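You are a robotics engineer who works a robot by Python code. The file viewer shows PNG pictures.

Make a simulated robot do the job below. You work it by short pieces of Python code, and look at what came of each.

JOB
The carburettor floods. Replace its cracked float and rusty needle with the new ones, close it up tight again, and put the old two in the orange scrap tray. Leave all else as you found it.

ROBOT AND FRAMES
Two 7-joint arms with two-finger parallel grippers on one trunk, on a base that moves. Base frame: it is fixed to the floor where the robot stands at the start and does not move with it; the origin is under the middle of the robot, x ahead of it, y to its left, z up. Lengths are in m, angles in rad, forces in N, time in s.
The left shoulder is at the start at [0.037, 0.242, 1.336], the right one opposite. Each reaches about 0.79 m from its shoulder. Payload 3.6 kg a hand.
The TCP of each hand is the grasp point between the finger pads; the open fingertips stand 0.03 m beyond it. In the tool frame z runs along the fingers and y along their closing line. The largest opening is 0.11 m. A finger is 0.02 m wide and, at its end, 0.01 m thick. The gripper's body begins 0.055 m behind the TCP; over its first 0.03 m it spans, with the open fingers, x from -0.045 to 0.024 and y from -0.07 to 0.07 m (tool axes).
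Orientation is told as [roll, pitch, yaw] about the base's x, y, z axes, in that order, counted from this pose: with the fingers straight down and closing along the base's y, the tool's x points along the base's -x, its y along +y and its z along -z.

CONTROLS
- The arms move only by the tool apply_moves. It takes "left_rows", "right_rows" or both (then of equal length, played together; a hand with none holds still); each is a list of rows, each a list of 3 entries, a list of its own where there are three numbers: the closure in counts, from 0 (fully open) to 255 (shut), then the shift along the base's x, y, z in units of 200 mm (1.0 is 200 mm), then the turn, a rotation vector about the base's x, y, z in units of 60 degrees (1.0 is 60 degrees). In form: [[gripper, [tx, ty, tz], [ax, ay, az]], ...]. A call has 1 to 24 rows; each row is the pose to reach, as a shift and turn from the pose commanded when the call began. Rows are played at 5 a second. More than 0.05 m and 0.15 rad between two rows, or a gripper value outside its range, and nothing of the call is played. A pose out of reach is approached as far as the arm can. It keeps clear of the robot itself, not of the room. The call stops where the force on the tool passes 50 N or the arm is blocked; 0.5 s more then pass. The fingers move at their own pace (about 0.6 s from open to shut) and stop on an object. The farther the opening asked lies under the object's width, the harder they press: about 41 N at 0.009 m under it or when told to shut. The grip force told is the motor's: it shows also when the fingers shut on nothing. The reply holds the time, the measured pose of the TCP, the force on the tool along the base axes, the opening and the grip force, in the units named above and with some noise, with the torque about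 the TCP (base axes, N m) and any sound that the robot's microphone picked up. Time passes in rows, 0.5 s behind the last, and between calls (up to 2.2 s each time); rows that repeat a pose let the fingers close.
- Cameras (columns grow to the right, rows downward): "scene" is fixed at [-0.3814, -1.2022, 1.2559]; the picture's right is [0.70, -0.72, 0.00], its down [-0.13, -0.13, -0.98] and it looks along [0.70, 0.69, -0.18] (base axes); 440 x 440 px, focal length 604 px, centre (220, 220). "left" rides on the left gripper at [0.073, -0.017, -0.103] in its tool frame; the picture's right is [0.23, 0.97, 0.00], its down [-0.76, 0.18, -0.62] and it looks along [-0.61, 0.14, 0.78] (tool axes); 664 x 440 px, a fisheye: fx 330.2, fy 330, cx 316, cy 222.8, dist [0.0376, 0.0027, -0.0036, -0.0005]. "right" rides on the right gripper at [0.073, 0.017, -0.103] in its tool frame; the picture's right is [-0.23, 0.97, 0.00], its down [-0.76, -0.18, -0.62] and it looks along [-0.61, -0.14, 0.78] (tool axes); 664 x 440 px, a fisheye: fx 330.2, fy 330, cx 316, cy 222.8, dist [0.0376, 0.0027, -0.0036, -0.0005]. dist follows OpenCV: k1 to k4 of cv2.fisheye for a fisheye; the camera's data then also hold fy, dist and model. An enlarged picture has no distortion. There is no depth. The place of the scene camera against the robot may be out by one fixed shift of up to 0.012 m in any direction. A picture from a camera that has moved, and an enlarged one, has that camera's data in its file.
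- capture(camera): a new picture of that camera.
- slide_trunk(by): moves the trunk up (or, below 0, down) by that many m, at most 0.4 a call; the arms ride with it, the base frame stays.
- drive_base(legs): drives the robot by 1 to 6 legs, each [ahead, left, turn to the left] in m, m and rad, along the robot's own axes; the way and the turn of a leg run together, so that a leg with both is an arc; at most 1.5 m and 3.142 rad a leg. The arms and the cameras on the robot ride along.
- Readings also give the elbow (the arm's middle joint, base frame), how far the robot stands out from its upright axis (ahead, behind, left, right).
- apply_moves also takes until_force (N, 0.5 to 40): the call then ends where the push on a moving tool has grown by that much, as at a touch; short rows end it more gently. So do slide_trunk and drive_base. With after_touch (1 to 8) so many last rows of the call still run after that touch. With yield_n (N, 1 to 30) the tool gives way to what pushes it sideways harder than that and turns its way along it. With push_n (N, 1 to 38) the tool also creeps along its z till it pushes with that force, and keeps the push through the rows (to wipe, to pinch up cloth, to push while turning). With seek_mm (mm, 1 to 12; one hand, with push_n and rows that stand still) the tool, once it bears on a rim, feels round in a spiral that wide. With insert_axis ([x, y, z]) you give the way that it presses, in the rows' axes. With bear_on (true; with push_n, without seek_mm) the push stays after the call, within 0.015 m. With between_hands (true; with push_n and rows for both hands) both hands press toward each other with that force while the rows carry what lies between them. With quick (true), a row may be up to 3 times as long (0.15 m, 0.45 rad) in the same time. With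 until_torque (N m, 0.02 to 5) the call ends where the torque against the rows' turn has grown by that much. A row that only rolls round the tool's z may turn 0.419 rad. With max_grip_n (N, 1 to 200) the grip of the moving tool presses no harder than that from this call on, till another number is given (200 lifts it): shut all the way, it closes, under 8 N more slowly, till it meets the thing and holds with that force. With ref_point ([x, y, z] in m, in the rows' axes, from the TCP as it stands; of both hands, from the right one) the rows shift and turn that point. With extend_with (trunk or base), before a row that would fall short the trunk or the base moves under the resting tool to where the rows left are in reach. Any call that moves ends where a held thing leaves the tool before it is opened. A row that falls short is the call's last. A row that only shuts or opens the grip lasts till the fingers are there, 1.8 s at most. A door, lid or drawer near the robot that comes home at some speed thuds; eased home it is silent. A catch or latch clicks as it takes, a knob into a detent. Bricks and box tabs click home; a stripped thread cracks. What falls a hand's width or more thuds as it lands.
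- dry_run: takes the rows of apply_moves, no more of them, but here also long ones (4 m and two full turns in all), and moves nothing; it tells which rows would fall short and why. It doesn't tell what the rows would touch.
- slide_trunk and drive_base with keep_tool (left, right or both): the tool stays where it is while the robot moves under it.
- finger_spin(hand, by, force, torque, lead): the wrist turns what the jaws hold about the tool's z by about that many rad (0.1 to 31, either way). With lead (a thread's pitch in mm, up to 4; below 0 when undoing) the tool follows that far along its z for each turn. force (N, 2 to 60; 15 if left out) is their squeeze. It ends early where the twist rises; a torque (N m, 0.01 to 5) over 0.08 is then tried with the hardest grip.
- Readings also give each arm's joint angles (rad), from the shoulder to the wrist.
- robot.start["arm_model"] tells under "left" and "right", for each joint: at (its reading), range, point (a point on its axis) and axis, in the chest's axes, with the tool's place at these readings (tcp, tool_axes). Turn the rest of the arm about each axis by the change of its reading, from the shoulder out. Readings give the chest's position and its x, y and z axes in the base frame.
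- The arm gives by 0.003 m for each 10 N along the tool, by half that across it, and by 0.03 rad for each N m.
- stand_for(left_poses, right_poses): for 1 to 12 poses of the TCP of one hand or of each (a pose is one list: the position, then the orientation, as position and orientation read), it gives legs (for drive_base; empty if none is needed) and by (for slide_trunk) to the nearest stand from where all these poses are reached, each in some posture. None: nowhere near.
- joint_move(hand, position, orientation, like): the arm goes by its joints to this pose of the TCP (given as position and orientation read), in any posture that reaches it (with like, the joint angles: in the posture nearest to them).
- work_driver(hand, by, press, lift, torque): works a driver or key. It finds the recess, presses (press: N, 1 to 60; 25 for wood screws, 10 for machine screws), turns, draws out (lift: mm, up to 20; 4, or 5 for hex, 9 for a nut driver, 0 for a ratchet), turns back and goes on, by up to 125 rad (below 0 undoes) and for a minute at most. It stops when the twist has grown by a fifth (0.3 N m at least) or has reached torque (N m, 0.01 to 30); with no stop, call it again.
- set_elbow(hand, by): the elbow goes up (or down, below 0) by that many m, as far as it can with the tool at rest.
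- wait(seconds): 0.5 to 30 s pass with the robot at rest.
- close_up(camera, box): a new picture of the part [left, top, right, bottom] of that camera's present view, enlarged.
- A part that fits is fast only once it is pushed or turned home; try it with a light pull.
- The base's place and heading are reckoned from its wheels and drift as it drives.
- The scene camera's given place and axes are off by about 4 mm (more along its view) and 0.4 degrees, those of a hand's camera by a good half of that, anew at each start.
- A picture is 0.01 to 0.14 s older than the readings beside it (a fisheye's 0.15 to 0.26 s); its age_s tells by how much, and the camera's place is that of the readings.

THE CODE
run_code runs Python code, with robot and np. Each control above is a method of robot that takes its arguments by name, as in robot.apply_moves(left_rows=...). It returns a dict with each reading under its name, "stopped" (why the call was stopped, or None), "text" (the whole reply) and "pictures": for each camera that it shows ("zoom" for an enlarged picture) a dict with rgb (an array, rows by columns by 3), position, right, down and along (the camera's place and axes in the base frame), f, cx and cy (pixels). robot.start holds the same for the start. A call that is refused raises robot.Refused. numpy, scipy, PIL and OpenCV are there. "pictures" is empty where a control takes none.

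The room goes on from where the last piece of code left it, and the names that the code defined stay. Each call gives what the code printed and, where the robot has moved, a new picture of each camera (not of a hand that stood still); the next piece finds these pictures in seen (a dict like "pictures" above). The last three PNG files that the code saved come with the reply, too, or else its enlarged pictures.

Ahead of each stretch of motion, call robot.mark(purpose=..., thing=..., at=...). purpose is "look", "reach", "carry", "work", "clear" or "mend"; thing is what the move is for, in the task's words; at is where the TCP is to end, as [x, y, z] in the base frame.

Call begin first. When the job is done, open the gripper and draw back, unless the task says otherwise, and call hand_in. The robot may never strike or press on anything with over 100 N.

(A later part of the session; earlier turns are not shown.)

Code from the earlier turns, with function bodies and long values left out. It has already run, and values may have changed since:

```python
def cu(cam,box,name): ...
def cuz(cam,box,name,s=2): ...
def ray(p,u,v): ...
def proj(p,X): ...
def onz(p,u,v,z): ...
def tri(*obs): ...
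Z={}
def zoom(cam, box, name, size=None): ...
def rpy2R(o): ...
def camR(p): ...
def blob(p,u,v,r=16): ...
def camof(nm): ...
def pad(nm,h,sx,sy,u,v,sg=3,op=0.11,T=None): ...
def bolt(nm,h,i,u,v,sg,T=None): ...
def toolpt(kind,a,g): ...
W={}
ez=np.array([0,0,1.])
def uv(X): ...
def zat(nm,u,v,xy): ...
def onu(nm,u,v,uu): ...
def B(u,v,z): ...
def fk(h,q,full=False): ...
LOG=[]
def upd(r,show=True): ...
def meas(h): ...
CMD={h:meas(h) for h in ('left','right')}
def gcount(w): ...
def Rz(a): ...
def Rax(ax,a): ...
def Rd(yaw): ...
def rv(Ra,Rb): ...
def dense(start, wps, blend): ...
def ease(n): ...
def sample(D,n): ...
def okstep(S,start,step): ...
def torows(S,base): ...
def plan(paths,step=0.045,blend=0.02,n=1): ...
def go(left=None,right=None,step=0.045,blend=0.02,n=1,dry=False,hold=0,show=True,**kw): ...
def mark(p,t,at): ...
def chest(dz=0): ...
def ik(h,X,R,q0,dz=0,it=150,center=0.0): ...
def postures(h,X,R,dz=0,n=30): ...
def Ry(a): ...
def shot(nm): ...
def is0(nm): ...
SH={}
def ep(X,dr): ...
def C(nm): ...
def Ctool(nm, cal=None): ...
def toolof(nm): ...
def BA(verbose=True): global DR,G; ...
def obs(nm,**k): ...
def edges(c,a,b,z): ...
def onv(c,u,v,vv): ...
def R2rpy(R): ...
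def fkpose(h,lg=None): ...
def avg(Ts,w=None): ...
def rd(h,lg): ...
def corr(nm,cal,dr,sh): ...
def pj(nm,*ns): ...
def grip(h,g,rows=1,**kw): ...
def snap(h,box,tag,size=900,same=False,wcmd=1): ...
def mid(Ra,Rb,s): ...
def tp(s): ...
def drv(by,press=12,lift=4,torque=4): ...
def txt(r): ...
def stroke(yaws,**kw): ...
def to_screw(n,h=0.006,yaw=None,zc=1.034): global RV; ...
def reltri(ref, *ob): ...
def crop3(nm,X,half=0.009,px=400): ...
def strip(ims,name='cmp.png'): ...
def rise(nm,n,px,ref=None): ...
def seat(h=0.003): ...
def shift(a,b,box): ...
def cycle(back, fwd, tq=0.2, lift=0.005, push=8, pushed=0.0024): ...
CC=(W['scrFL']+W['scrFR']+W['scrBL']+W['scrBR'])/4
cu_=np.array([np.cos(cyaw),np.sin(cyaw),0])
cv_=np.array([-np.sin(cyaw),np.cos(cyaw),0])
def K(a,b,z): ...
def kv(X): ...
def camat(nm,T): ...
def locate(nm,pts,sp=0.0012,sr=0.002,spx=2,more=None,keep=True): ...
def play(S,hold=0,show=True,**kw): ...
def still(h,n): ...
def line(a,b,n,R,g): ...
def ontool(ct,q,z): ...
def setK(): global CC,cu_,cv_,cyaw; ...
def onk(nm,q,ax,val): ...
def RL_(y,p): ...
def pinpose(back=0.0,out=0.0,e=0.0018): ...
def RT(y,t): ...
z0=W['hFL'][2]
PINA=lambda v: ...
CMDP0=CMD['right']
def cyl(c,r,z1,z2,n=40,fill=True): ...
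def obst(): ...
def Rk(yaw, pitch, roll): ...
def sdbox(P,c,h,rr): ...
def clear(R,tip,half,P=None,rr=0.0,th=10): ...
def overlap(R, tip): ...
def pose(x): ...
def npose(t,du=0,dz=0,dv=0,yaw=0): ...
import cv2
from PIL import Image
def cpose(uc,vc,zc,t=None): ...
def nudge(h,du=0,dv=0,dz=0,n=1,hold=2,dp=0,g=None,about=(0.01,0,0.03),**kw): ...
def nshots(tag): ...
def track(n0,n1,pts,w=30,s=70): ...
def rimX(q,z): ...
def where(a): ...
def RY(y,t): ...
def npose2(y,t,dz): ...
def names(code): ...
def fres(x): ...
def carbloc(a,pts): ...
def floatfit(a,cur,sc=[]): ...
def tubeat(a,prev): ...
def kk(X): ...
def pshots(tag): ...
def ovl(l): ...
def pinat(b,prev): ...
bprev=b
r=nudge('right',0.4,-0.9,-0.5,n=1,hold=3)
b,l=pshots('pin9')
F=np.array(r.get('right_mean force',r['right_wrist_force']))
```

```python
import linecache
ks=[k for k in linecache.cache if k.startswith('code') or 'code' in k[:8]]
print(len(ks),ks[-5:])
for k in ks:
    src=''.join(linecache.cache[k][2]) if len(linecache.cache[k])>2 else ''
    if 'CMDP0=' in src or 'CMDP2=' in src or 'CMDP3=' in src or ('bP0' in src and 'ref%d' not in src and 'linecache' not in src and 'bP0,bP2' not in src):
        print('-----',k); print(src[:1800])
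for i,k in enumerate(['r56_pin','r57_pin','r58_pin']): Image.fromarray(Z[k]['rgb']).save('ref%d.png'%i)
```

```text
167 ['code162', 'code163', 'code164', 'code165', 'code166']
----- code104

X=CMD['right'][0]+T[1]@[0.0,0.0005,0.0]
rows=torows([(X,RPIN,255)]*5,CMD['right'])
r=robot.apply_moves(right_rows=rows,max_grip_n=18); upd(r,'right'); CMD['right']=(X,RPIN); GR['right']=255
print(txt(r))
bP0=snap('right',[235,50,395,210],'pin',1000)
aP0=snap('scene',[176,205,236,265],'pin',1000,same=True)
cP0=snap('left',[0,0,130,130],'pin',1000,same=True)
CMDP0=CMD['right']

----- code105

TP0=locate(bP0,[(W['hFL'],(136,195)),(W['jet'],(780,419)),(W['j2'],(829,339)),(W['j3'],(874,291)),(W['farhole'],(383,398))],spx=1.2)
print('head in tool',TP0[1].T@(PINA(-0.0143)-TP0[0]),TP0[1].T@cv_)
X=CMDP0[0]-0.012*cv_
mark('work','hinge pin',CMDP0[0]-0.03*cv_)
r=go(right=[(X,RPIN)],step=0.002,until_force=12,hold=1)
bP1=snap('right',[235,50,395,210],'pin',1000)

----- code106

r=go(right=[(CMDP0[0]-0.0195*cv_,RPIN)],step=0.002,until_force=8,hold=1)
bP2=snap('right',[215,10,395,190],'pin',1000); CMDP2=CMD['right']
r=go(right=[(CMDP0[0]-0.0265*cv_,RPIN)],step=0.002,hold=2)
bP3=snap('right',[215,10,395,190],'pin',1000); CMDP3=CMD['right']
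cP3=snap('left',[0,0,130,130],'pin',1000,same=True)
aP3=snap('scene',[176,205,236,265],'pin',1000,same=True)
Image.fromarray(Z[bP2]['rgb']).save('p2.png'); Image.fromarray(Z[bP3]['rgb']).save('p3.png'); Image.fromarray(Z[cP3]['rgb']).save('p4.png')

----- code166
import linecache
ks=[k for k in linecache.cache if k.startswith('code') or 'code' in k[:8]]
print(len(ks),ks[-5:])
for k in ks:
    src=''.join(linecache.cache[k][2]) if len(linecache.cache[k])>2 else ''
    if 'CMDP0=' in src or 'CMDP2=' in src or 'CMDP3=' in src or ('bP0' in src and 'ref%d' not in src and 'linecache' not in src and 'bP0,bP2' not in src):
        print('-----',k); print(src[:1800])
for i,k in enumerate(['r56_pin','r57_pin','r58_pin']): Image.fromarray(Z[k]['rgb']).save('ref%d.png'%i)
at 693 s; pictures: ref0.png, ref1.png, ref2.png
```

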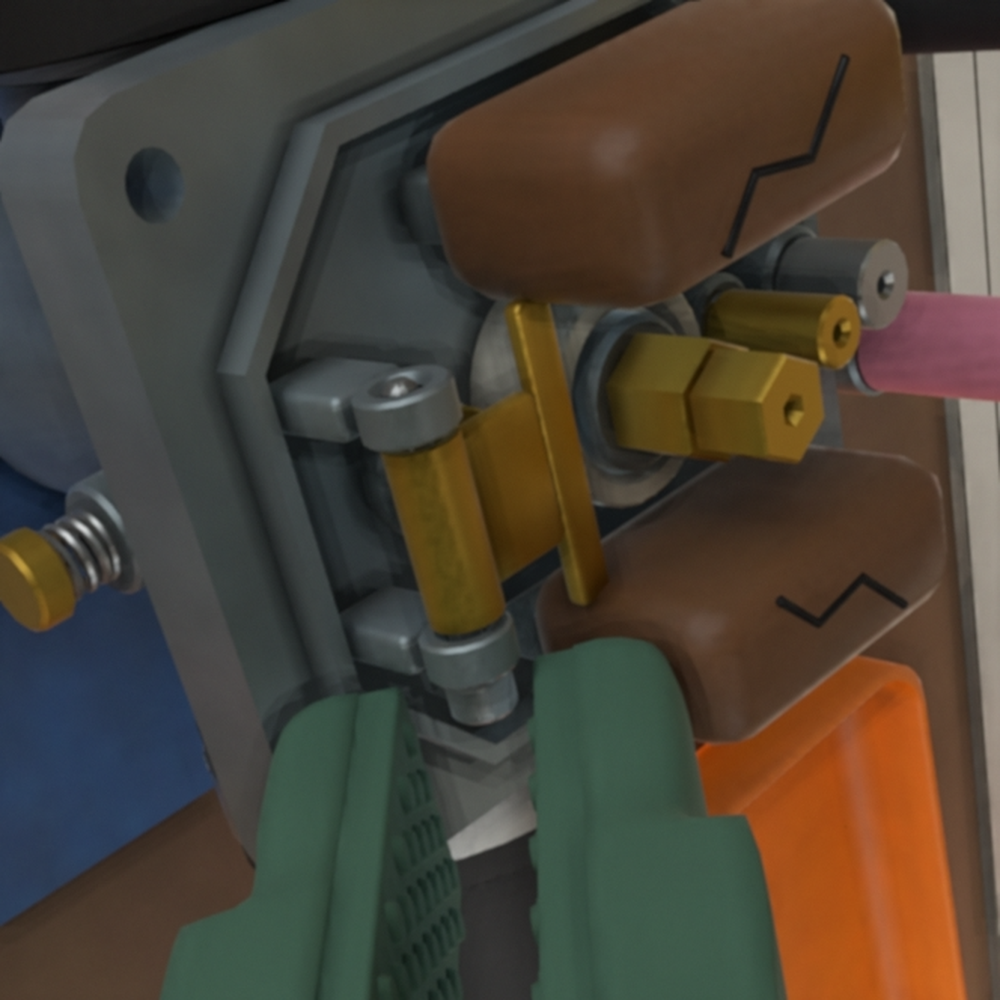

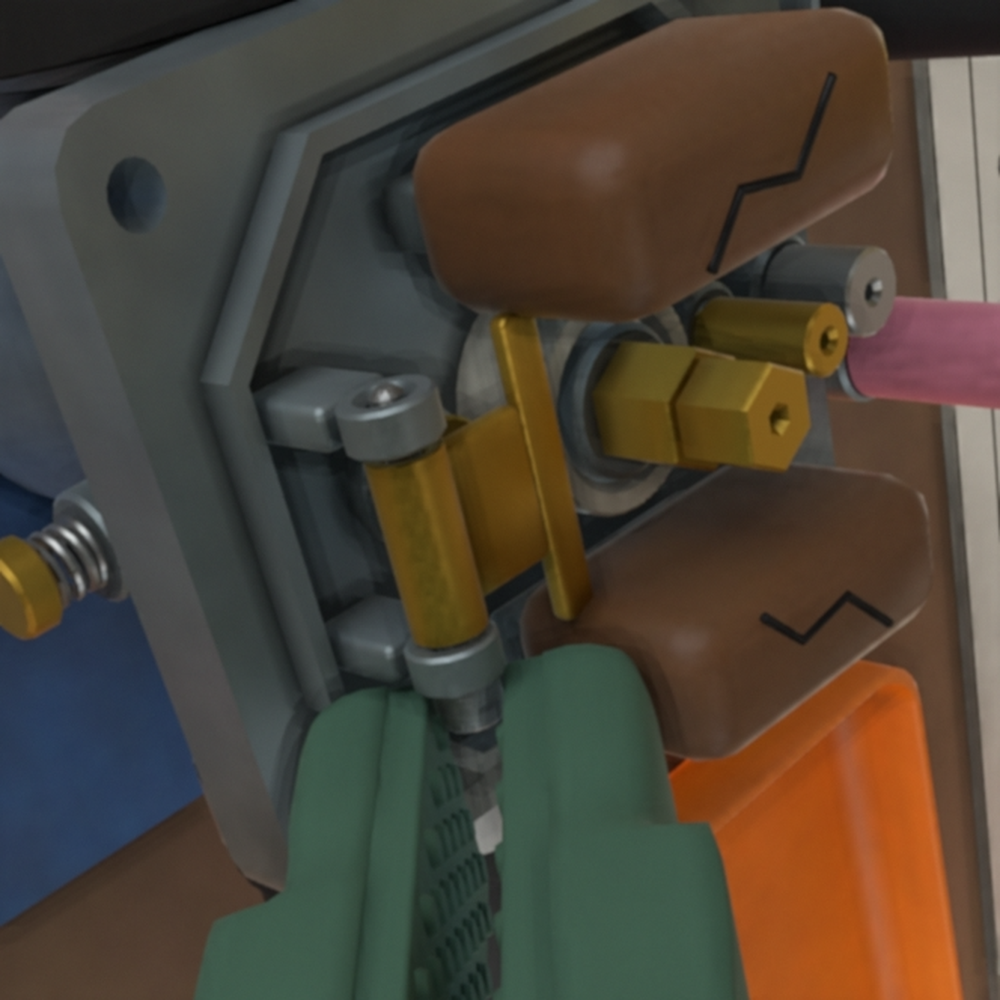

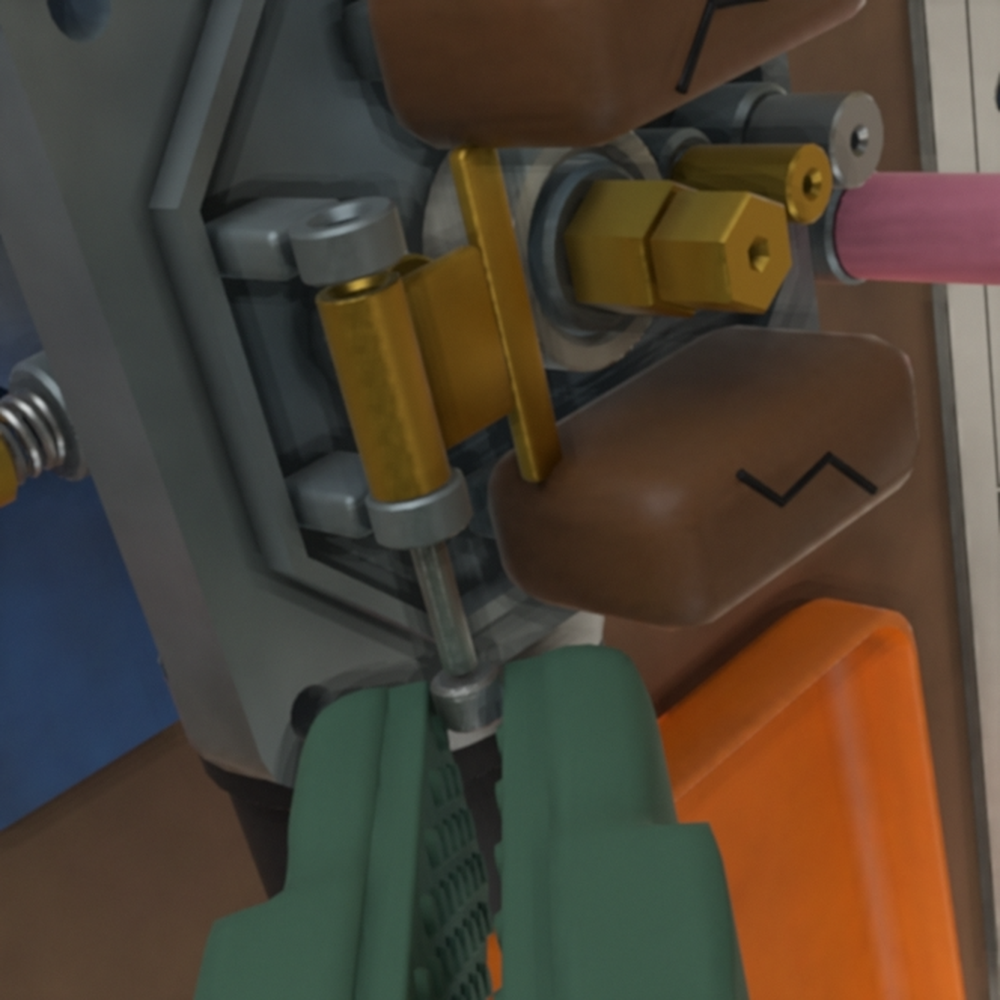

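```python
print([k for k in Z if k[0] in 'sl' and k[1:3] in ('50','51','52','53','54','55','56')])
def rect(nm,z=0.0145,u=(-34,22),v=(-28,28),s=14):
    uu,vv=np.meshgrid(np.arange(u[0],u[1],1/s),np.arange(v[1],v[0],-1/s))
    P=CC[None,None,:]*[1,1,0]+uu[...,None]/1000*cu_+vv[...,None]/1000*cv_+np.array([0,0,z0+z])
    c=C(nm); Q=P-c['position']; x=Q@c['right']; y=Q@c['down']; w=Q@c['along']
    return cv2.remap(Z[nm]['rgb'],(c['f']*x/w+c['cx']).astype(np.float32),(c['f']*y/w+c['cy']).astype(np.float32),cv2.INTER_CUBIC)
print(np.round(K(0,0,0)-CC*[1,1,0],5))
SH.pop('r56',None)
for nm,pts in [('r56_pin',dict(hFL=(154,185),jet=(795,410),j2=(842,331),j3=(886,285))),('r57_pin',dict(hFL=(136,195),jet=(780,419),j2=(829,339),j3=(874,291))),
               ('r151_pin7b',dict(hFL=(140,203),jet=(779,425),j2=(828,343),j3=(874,293))),('r157_pin9b',dict(hFL=(141,177),jet=(783,406),j2=(832,326),j3=(878,279))),
               ('r60_pin',dict(hFL=(141,34),hFR=(362,710),jet=(748,283),j2=(798,236),j3=(841,206)))]:
    carbloc(nm,pts)
ims=[rect(n,z=0.0129,u=(-32,-6),v=(-17,17),s=13) for n in ['r56_pin','r57_pin','r60_pin','r134_pin','r139_pin3','r143_pin5','r151_pin7b','r157_pin9b']]
for im in ims:
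    for vv in (-7.1,7.1): cv2.line(im,(0,int((17-vv)*13)),(40,int((17-vv)*13)),(255,0,0),1)
    for vv in (-11.6,11.6): cv2.line(im,(290,int((17-vv)*13)),(338,int((17-vv)*13)),(255,0,0),1)
    cv2.line(im,(int((32-25.05)*13),0),(int((32-25.05)*13),441),(0,255,0),1)
Image.fromarray(np.vstack([np.hstack(ims[:4]),np.hstack(ims[4:])])).save('cmp.png')
```

```text
['l50_rest', 's50_rest', 'l51_rest', 's51_open', 'l52_drv', 'l52_top', 'l53_drv', 'l54_drv', 's55_pin', 'l55_pin', 's56_pin', 'l56_pin']
[0. 0. 0.]
locate d [-0.4 -0.4  0.   0.  -0.1  0.1] res [ 0.1 -0.  -0.3  0.   0.   1.3  0.2 -1.2]
locate d [ 0.2 -0.   0.1  0.   0.1 -0. ] res [-0.  -0.   0.4 -0.2 -0.1  0.8 -0.3 -0.5]
locate d [-0.4 -1.3  0.1 -0.3  0.4  0.5] res [-0.2  0.9  0.8 -0.8  0.3  0.2 -0.9 -0.3]
locate d [ 0.2 -0.7 -0.5 -0.1  0.3 -0.1] res [ 0.3  0.2  0.2 -0.9  0.2  1.2 -0.7 -0.4]
locate d [-1.1 -0.4 -0.   0.1  0.9 -0.2] res [ 0.5 -1.1  0.4  1.7  1.5 -0.6 -1.1  0.4 -1.7  0.2]
at 693 s; pictures: cmp.png
```

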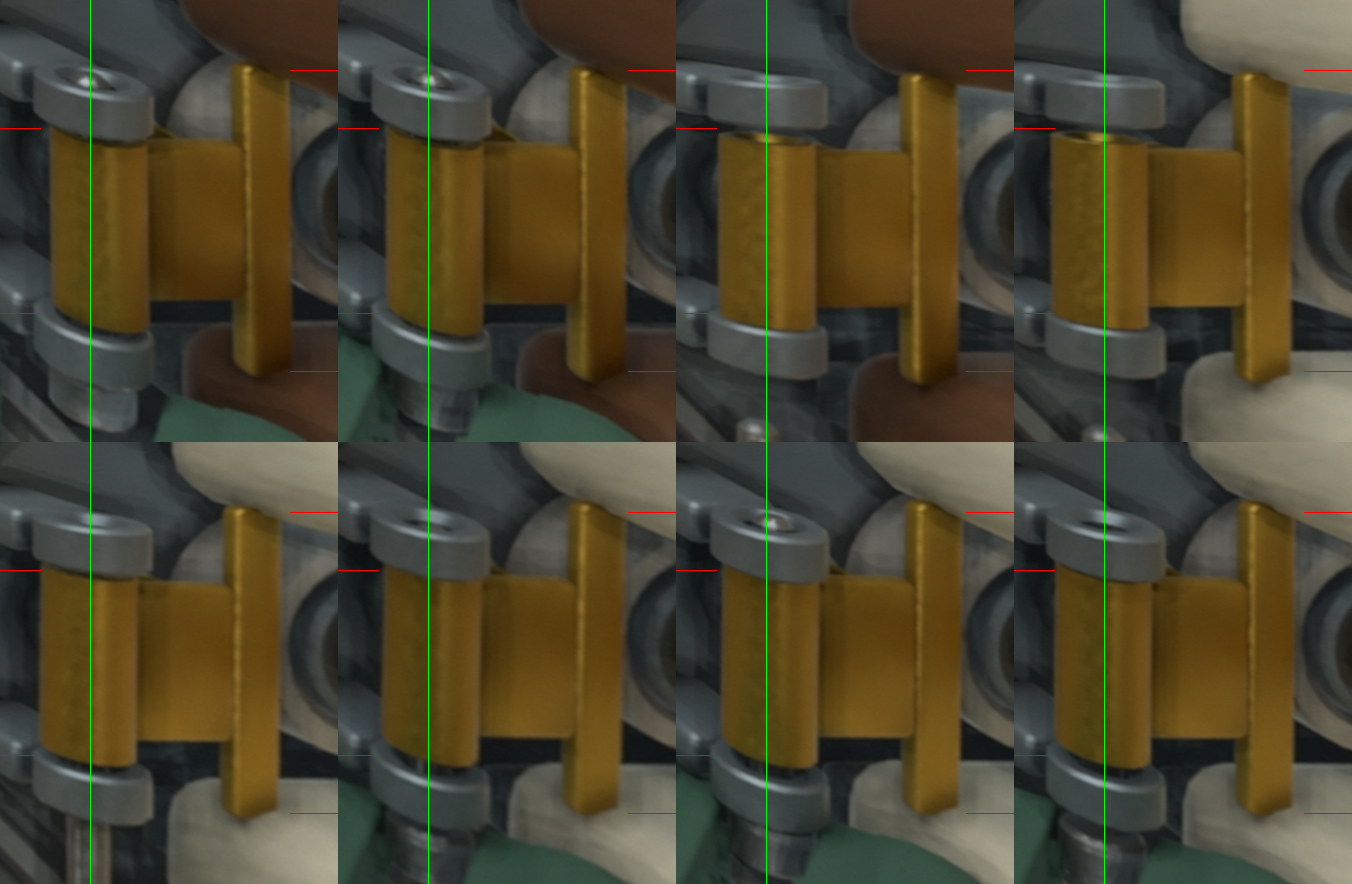

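```python
def rew(nm,ref):
    c0=Z[ref]; c1=Z[nm]; h,w=c0['rgb'].shape[:2]
    x,y=np.meshgrid(np.arange(w),np.arange(h)); d=((x-c0['cx'])/c0['f'])[...,None]*c0['right']+((y-c0['cy'])/c0['f'])[...,None]*c0['down']+c0['along']
    return cv2.remap(c1['rgb'],(c1['f']*(d@c1['right'])/(d@c1['along'])+c1['cx']).astype(np.float32),(c1['f']*(d@c1['down'])/(d@c1['along'])+c1['cy']).astype(np.float32),cv2.INTER_CUBIC)
ims=[rew(n,'s133_nf8')[300:640,80:700] for n in ['s51_open','s61_float','s131_nf7','s133_nf8']]
for im in ims:
    for yy in (75,150): cv2.line(im,(0,yy),(620,yy),(255,0,0),1)
    for xx in (64,214,410): cv2.line(im,(xx,0),(xx,340),(0,255,0),1)
Image.fromarray(np.vstack([np.hstack(ims[:2]),np.hstack(ims[2:])])).save('cmp.png')
Image.fromarray(Z['l52_top']['rgb']).save('cmp2.png')
```

```text
at 693 s; pictures: cmp.png, cmp2.png
```

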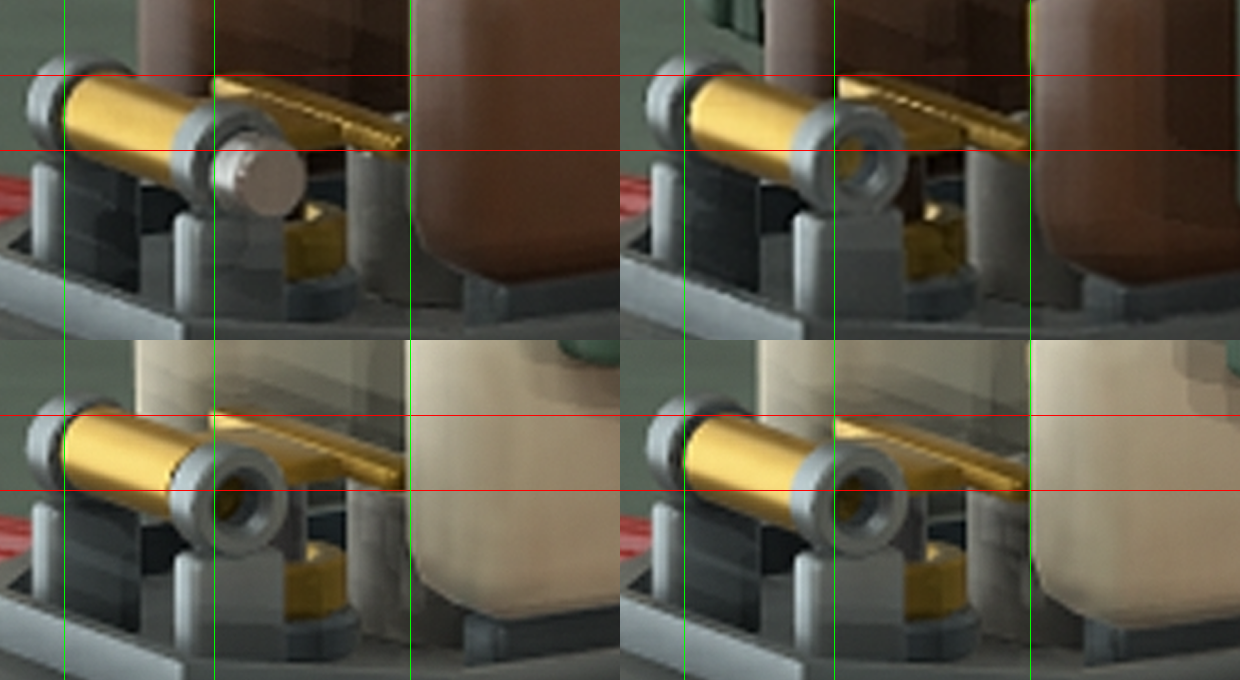

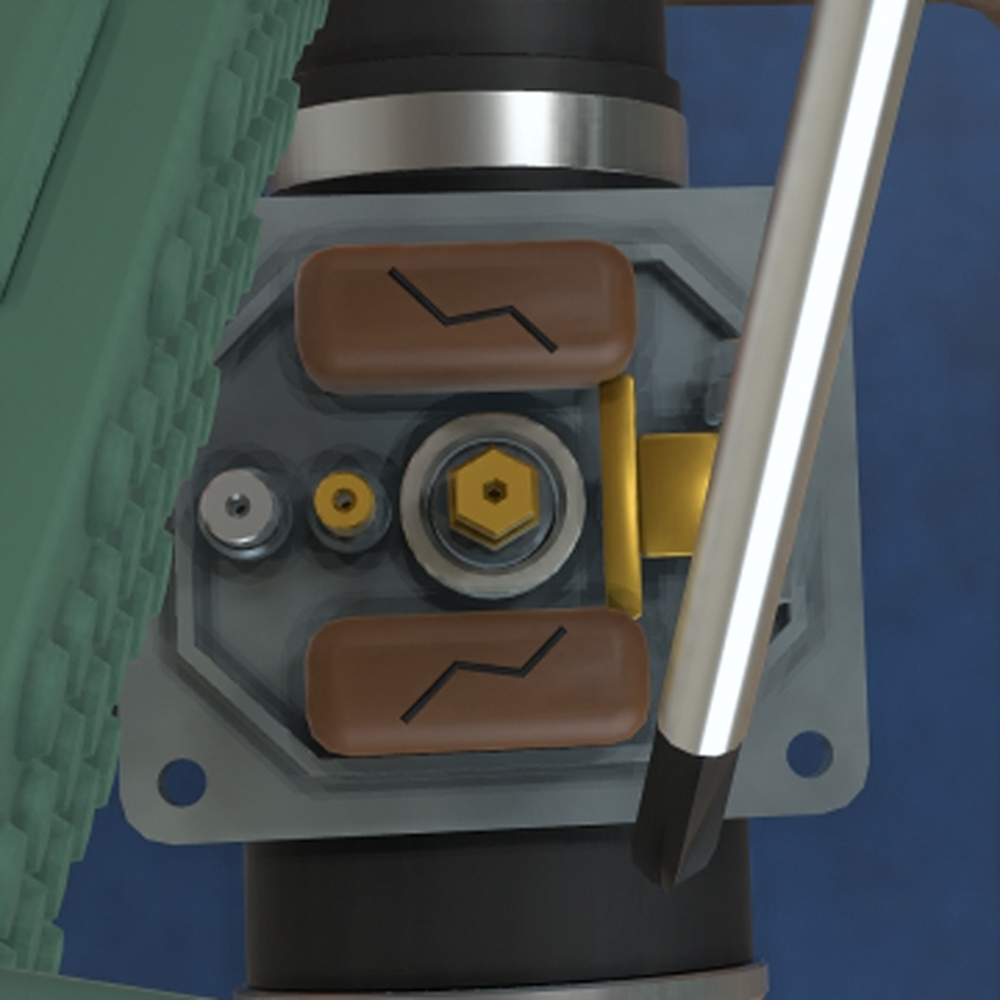

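```python
T=pinat('r55_pin','r56_pin')
ims=[rect(n,z=0.0129,u=(-31,-7),v=(-15,15),s=17) for n in ['r55_pin','r134_pin','r137_pin2']]
for im in ims:
    for vv in (-7.1,7.1,11.4,-12): cv2.line(im,(0,int((15-vv)*17)),(408,int((15-vv)*17)),(255,0,0),1)
    for uu in (-28.5,-21.5,-14): cv2.line(im,(int((31+uu)*17),0),(int((31+uu)*17),510),(0,255,0),1)
Image.fromarray(np.hstack(ims)).save('cmp.png')
A=rew('s51_open','s133_nf8').astype(np.float32); Bq=Z['s133_nf8']['rgb'].astype(np.float32); Cq=Z['s131_nf7']['rgb'].astype(np.float32); Dq=rew('s61_float','s133_nf8').astype(np.float32)
def sub(A,Bq,x0,y0,x1,y1):
    f=lambda I: cv2.GaussianBlur(I[...,0]-I[...,2],(0,0),2.5)
    a_=f(A)[y0:y1,x0:x1]; m=cv2.matchTemplate(f(Bq)[y0-15:y1+15,x0-15:x1+15],a_,cv2.TM_CCOEFF_NORMED); _,sc,_,lc=cv2.minMaxLoc(m); return lc[0]-15,lc[1]-15,round(sc,2)
for nm,I in [('new released',Bq),('new held',Cq),('old after pin',Dq)]:
    print(nm,sub(A,I,130,360,245,480),sub(A,I,370,500,425,590))
```

```text
locate d [-0.3  0.   0.2 -0.1 -0.   0. ] res [-0.2  0.1 -0.1 -0.2  0.5  0.1 -0.1  0.2]
tip [-32.62   9.86  19.76] neck [-33.02 -11.36  19.66]
new released (1, 2, 1.0) (2, 0, 0.97)
new held (-2, -6, 1.0) (2, -1, 0.98)
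old after pin (5, 2, 0.99) (-1, 0, 0.97)
at 693 s; pictures: cmp.png
```

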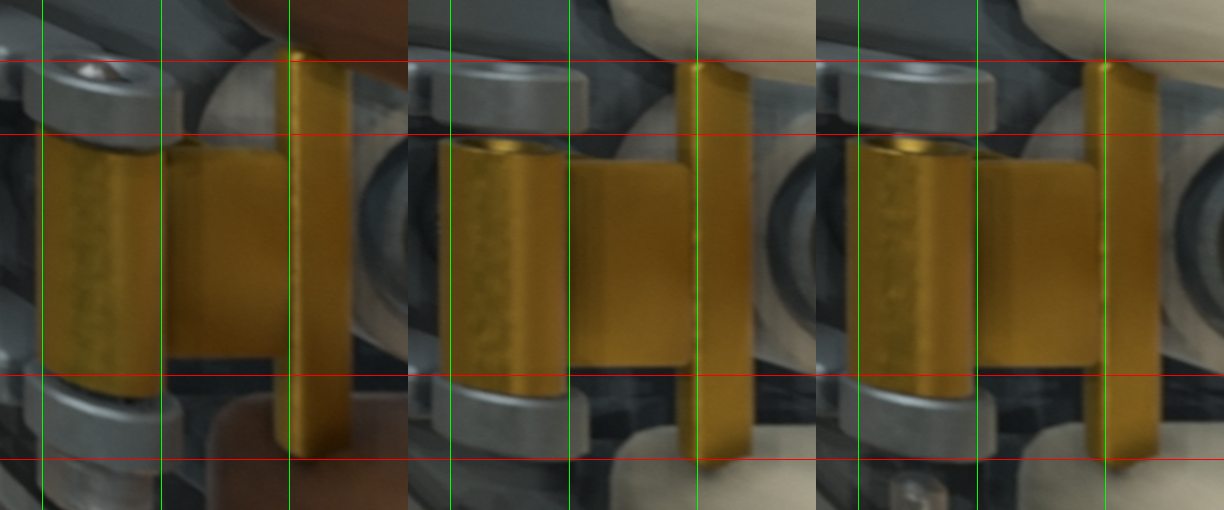

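```python
def subpix(n0,n1,pts,w=22,s=14):
    A=cv2.GaussianBlur(cv2.cvtColor(Z[n0]['rgb'],cv2.COLOR_RGB2GRAY).astype(np.float32),(0,0),1); Bm=cv2.GaussianBlur(cv2.cvtColor(Z[n1]['rgb'],cv2.COLOR_RGB2GRAY).astype(np.float32),(0,0),1); out=[]
    for x,y in pts:
        m=cv2.matchTemplate(Bm[y-w-s:y+w+s+1,x-w-s:x+w+s+1],A[y-w:y+w+1,x-w:x+w+1],cv2.TM_CCOEFF_NORMED); _,sc,_,(i,j)=cv2.minMaxLoc(m)
        if 0<i<2*s and 0<j<2*s:
            dx=0.5*(m[j,i-1]-m[j,i+1])/(m[j,i-1]-2*m[j,i]+m[j,i+1]); dy=0.5*(m[j-1,i]-m[j+1,i])/(m[j-1,i]-2*m[j,i]+m[j+1,i])
        else: dx=dy=0
        out.append((round(float(i-s+dx),1),round(float(j-s+dy),1)))
    return out
pts=[(40,635),(290,712),(415,292),(830,415),(855,812),(519,440),(611,741),(435,858)]
print('tray, old float, base x3, carb top x3')
for n in ['l138_pin2','l142_pin4','l147_pin6','l150_pin7','l153_pin8','l156_pin9']: print(n,subpix('l136_pin',n,pts))
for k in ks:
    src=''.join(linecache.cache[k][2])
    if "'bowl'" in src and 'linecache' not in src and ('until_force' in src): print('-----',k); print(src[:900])
```

```text
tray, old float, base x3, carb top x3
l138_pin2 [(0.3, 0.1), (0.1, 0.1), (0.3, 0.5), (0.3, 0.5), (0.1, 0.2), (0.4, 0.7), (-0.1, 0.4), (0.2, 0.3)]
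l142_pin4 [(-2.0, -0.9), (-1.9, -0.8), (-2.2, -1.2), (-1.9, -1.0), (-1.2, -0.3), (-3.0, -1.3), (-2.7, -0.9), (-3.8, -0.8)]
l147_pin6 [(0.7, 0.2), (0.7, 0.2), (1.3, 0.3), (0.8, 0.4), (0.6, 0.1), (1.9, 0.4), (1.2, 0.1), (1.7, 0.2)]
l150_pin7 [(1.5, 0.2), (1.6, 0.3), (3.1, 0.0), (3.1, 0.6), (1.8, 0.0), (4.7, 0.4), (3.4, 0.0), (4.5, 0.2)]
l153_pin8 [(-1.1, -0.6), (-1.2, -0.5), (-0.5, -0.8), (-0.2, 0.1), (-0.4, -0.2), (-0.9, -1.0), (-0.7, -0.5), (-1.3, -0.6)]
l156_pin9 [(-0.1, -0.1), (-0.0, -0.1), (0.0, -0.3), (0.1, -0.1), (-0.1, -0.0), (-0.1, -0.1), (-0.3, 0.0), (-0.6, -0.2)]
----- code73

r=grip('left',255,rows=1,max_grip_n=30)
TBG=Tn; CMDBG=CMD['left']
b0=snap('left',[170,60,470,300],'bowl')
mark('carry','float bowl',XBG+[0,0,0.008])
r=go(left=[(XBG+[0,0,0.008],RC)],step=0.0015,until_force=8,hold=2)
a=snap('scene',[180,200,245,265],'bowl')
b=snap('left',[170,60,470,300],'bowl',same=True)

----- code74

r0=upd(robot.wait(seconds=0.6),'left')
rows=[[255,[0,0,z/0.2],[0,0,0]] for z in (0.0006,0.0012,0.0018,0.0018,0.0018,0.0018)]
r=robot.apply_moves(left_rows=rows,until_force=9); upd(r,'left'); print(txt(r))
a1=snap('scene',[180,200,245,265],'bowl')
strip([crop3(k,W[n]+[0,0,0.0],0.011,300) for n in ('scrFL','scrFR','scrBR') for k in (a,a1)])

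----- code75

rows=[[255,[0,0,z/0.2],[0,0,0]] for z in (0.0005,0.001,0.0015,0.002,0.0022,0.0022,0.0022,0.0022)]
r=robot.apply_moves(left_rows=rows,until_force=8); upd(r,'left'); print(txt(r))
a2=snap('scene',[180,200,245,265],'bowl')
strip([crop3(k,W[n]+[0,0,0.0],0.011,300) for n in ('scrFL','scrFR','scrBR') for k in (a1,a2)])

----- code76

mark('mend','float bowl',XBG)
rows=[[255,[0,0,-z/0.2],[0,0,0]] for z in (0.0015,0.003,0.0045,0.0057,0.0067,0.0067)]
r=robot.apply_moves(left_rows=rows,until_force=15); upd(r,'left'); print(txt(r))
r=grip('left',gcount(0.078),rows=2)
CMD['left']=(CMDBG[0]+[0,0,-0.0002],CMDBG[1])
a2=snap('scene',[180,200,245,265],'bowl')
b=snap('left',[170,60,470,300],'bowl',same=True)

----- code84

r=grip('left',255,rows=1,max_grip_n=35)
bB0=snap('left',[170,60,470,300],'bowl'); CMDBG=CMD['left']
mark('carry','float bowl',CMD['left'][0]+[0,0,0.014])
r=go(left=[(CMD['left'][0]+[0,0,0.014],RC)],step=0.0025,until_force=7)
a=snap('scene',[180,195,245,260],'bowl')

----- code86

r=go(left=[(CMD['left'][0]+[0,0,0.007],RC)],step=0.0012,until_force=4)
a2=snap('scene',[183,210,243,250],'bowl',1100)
at 693 s; pictures: none, as the robot has not moved
```

```python
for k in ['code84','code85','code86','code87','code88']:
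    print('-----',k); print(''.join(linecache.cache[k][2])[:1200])
for e in LOG:
    if 548<e.get('time_s',0)<580: print(e['time_s'],e.get('left_wrist_force'),e.get('left_opening'),e.get('left_grip_force'),e['left_position'][2],e['stopped'])
for i,k in enumerate([k for k in Z if 'bowl' in k and k[0]=='s'][-3:]): print(k); Image.fromarray(Z[k]['rgb']).save('ref%d.png'%i)
```

```text
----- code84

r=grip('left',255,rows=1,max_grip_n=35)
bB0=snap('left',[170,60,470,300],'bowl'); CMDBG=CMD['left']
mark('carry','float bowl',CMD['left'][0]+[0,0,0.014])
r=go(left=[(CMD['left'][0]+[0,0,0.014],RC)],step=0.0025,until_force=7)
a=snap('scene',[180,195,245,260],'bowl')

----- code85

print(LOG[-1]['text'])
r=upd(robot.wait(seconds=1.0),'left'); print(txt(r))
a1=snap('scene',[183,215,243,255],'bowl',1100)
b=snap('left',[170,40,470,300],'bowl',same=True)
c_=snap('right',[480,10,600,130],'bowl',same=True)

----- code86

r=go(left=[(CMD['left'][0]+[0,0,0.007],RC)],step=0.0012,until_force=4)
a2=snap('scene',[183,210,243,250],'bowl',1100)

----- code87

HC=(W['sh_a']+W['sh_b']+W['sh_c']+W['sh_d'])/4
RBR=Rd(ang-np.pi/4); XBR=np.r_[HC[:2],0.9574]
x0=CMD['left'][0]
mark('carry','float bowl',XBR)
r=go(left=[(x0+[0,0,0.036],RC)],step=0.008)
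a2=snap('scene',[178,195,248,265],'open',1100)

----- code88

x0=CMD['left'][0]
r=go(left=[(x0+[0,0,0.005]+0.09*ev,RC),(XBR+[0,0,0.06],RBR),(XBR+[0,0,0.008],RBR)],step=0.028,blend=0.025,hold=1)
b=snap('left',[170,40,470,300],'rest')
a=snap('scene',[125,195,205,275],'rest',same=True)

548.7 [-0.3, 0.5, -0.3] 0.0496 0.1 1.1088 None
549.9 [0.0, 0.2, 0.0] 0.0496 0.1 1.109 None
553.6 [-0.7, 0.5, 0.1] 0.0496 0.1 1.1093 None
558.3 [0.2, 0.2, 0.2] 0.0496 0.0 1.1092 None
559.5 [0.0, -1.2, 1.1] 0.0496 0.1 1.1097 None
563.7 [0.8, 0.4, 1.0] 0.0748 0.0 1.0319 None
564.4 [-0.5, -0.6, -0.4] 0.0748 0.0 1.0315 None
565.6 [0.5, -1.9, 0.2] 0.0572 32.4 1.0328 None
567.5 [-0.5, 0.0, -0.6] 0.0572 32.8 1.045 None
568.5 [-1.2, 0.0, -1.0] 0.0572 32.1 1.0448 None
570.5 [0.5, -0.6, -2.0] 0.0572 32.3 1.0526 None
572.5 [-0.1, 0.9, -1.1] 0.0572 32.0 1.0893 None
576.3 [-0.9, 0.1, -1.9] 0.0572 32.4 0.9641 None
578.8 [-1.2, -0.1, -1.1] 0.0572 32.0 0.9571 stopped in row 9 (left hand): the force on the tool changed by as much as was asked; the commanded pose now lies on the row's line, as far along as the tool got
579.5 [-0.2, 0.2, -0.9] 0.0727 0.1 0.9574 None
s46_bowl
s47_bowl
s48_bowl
at 693 s; pictures: ref0.png, ref1.png, ref2.png
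```

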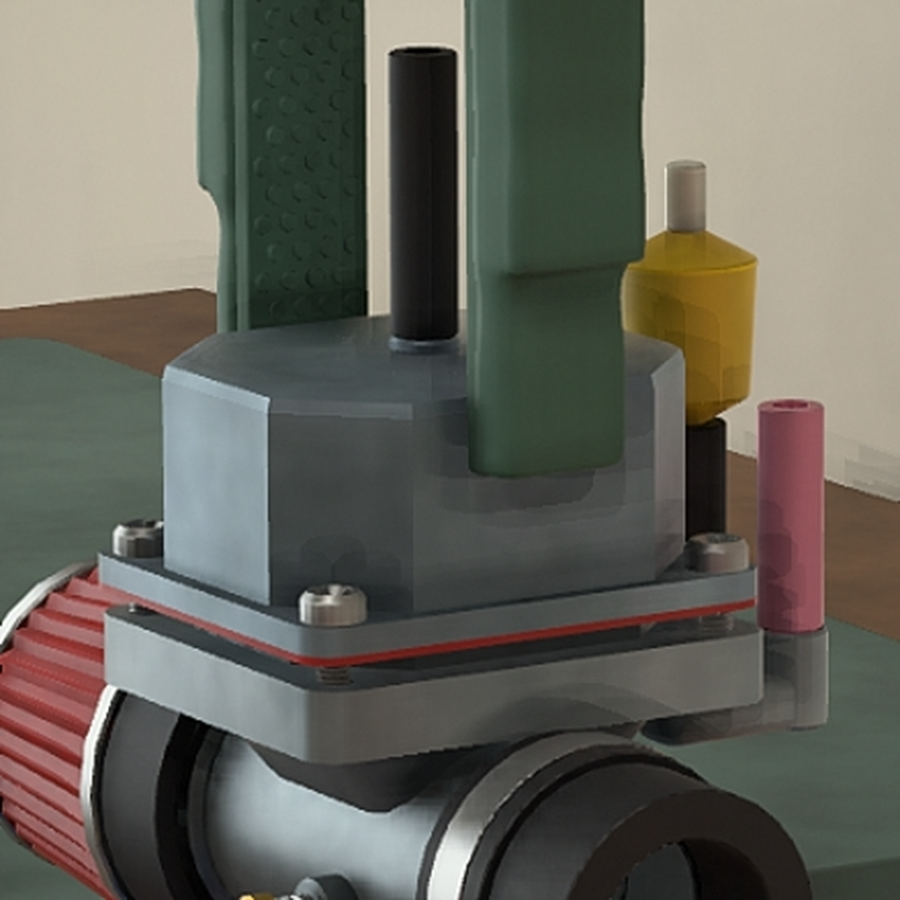

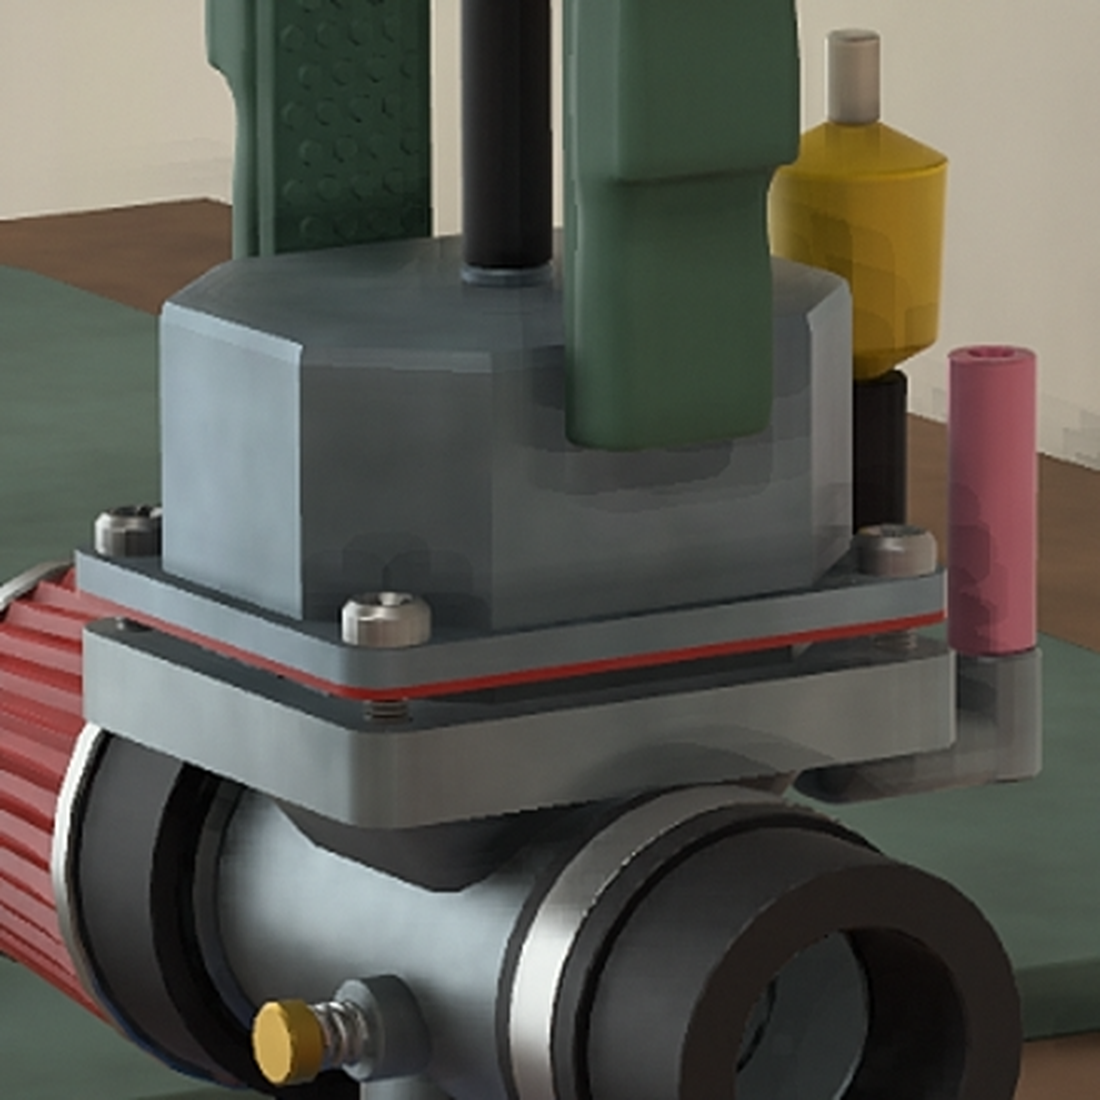

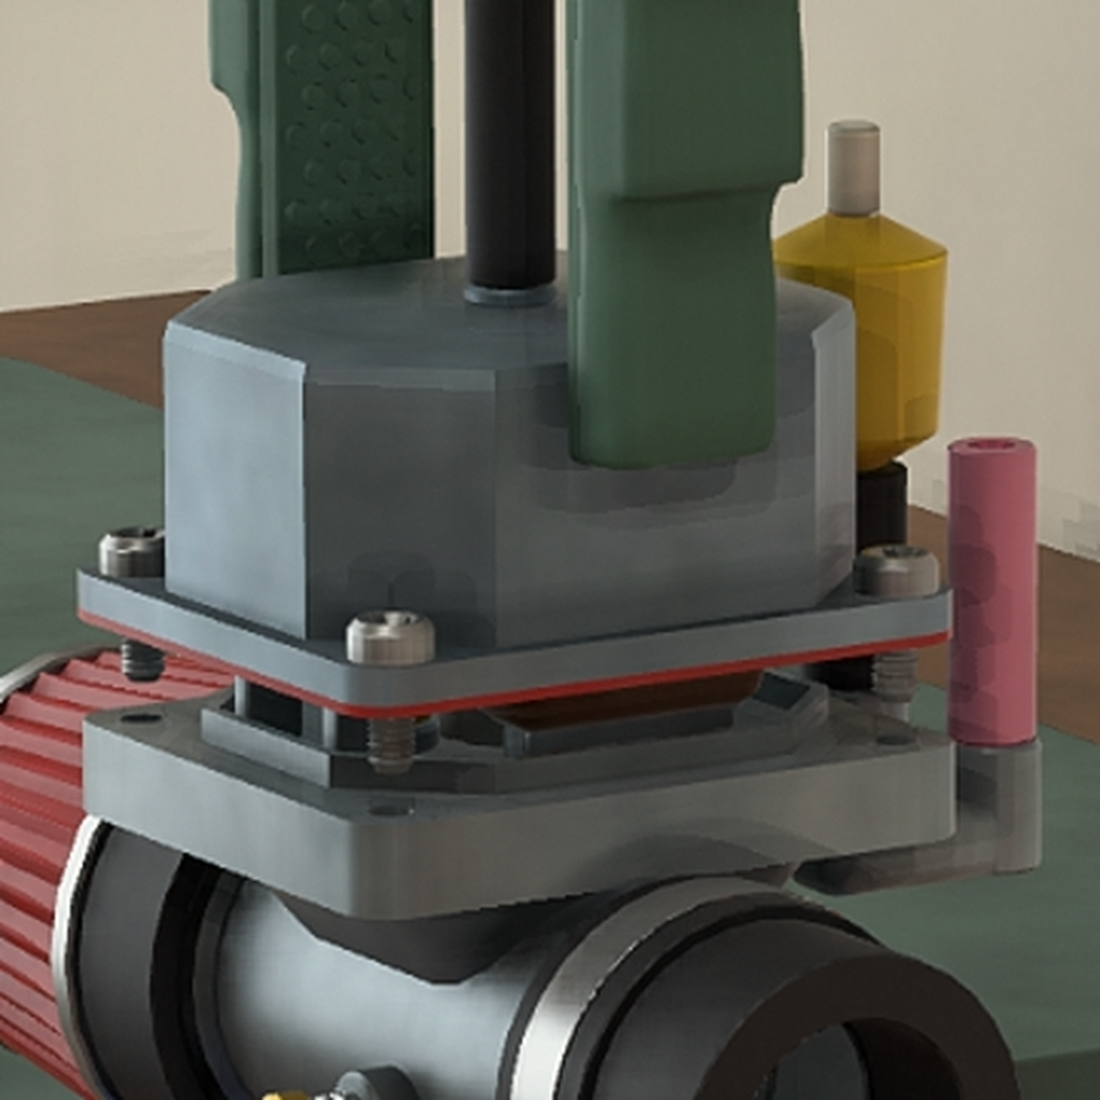

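```python
mark('mend','hinge pin',CMDP0[0])
bprev='r155_pin9'
Xa,Ra=CMD['right']; dl=(0.4*cu_-0.5*ez)/1000
S=[(Xa+dl-cv_*d_/1000,Ra,255) for d_ in (2,5,9,13,17,20,22.5)]
r=play({'right':S},hold=3)
b,l=pshots('pin10'); T=pinat(b,'r137_pin2'); ovl(l)
F=np.array(r.get('right_mean force',r['right_wrist_force'])); FB=F.copy(); print(np.round([F@cu_,F@cv_,F[2]],2))
Tl=pinat.__globals__['locate'](l,[(W[k],np.array(t[:2])) for k,t in zip(['hFL','hBL','hBR','jet','j2','j3'],track('l136_pin',l,[(519,440),(611,741),(423,701),(356,572),(421,651),(453,697)],w=14,s=12))])
```

```text
rows 10 t 695.3 stopped None []
  right [0.3699, -0.4271, 1.0208] [0.783, -0.008, -1.806] F [0.1, 0.2, 0.1] T [0.02, -0.01, 0.0] op 0.0046 g 17.7 err mm [ 1.2 -0.9  0.9]
r158_pin10 est-cmd [ 0.5 -0.   1.4 -0.6 -2.5 -2.7]
l159_pin10 est-cmd [-1.1 -0.7  1.4 -0.9  3.2  3.6]
locate d [-0.5 -0.5 -1.2 -0.6  0.3  1. ] res [-0.1  1.3 -0.3 -0.2  0.5 -0.7 -0.4 -0.6]
tip [-24.33 -14.25  11.6 ] neck [-24.74 -35.47  11.57]
[ 0.09 -0.14  0.21]
locate d [ 0.1 -0.1 -0.1 -0.  -0.1  0.1] res [-0.7  0.2 -0.3  1.2 -0.   0.4  1.1 -0.5 -0.4 -0.9  0.1 -0.2]
at 695 s; pictures: scene, right, r158_pin10.png, l159_pin10.png, ov2.png
```

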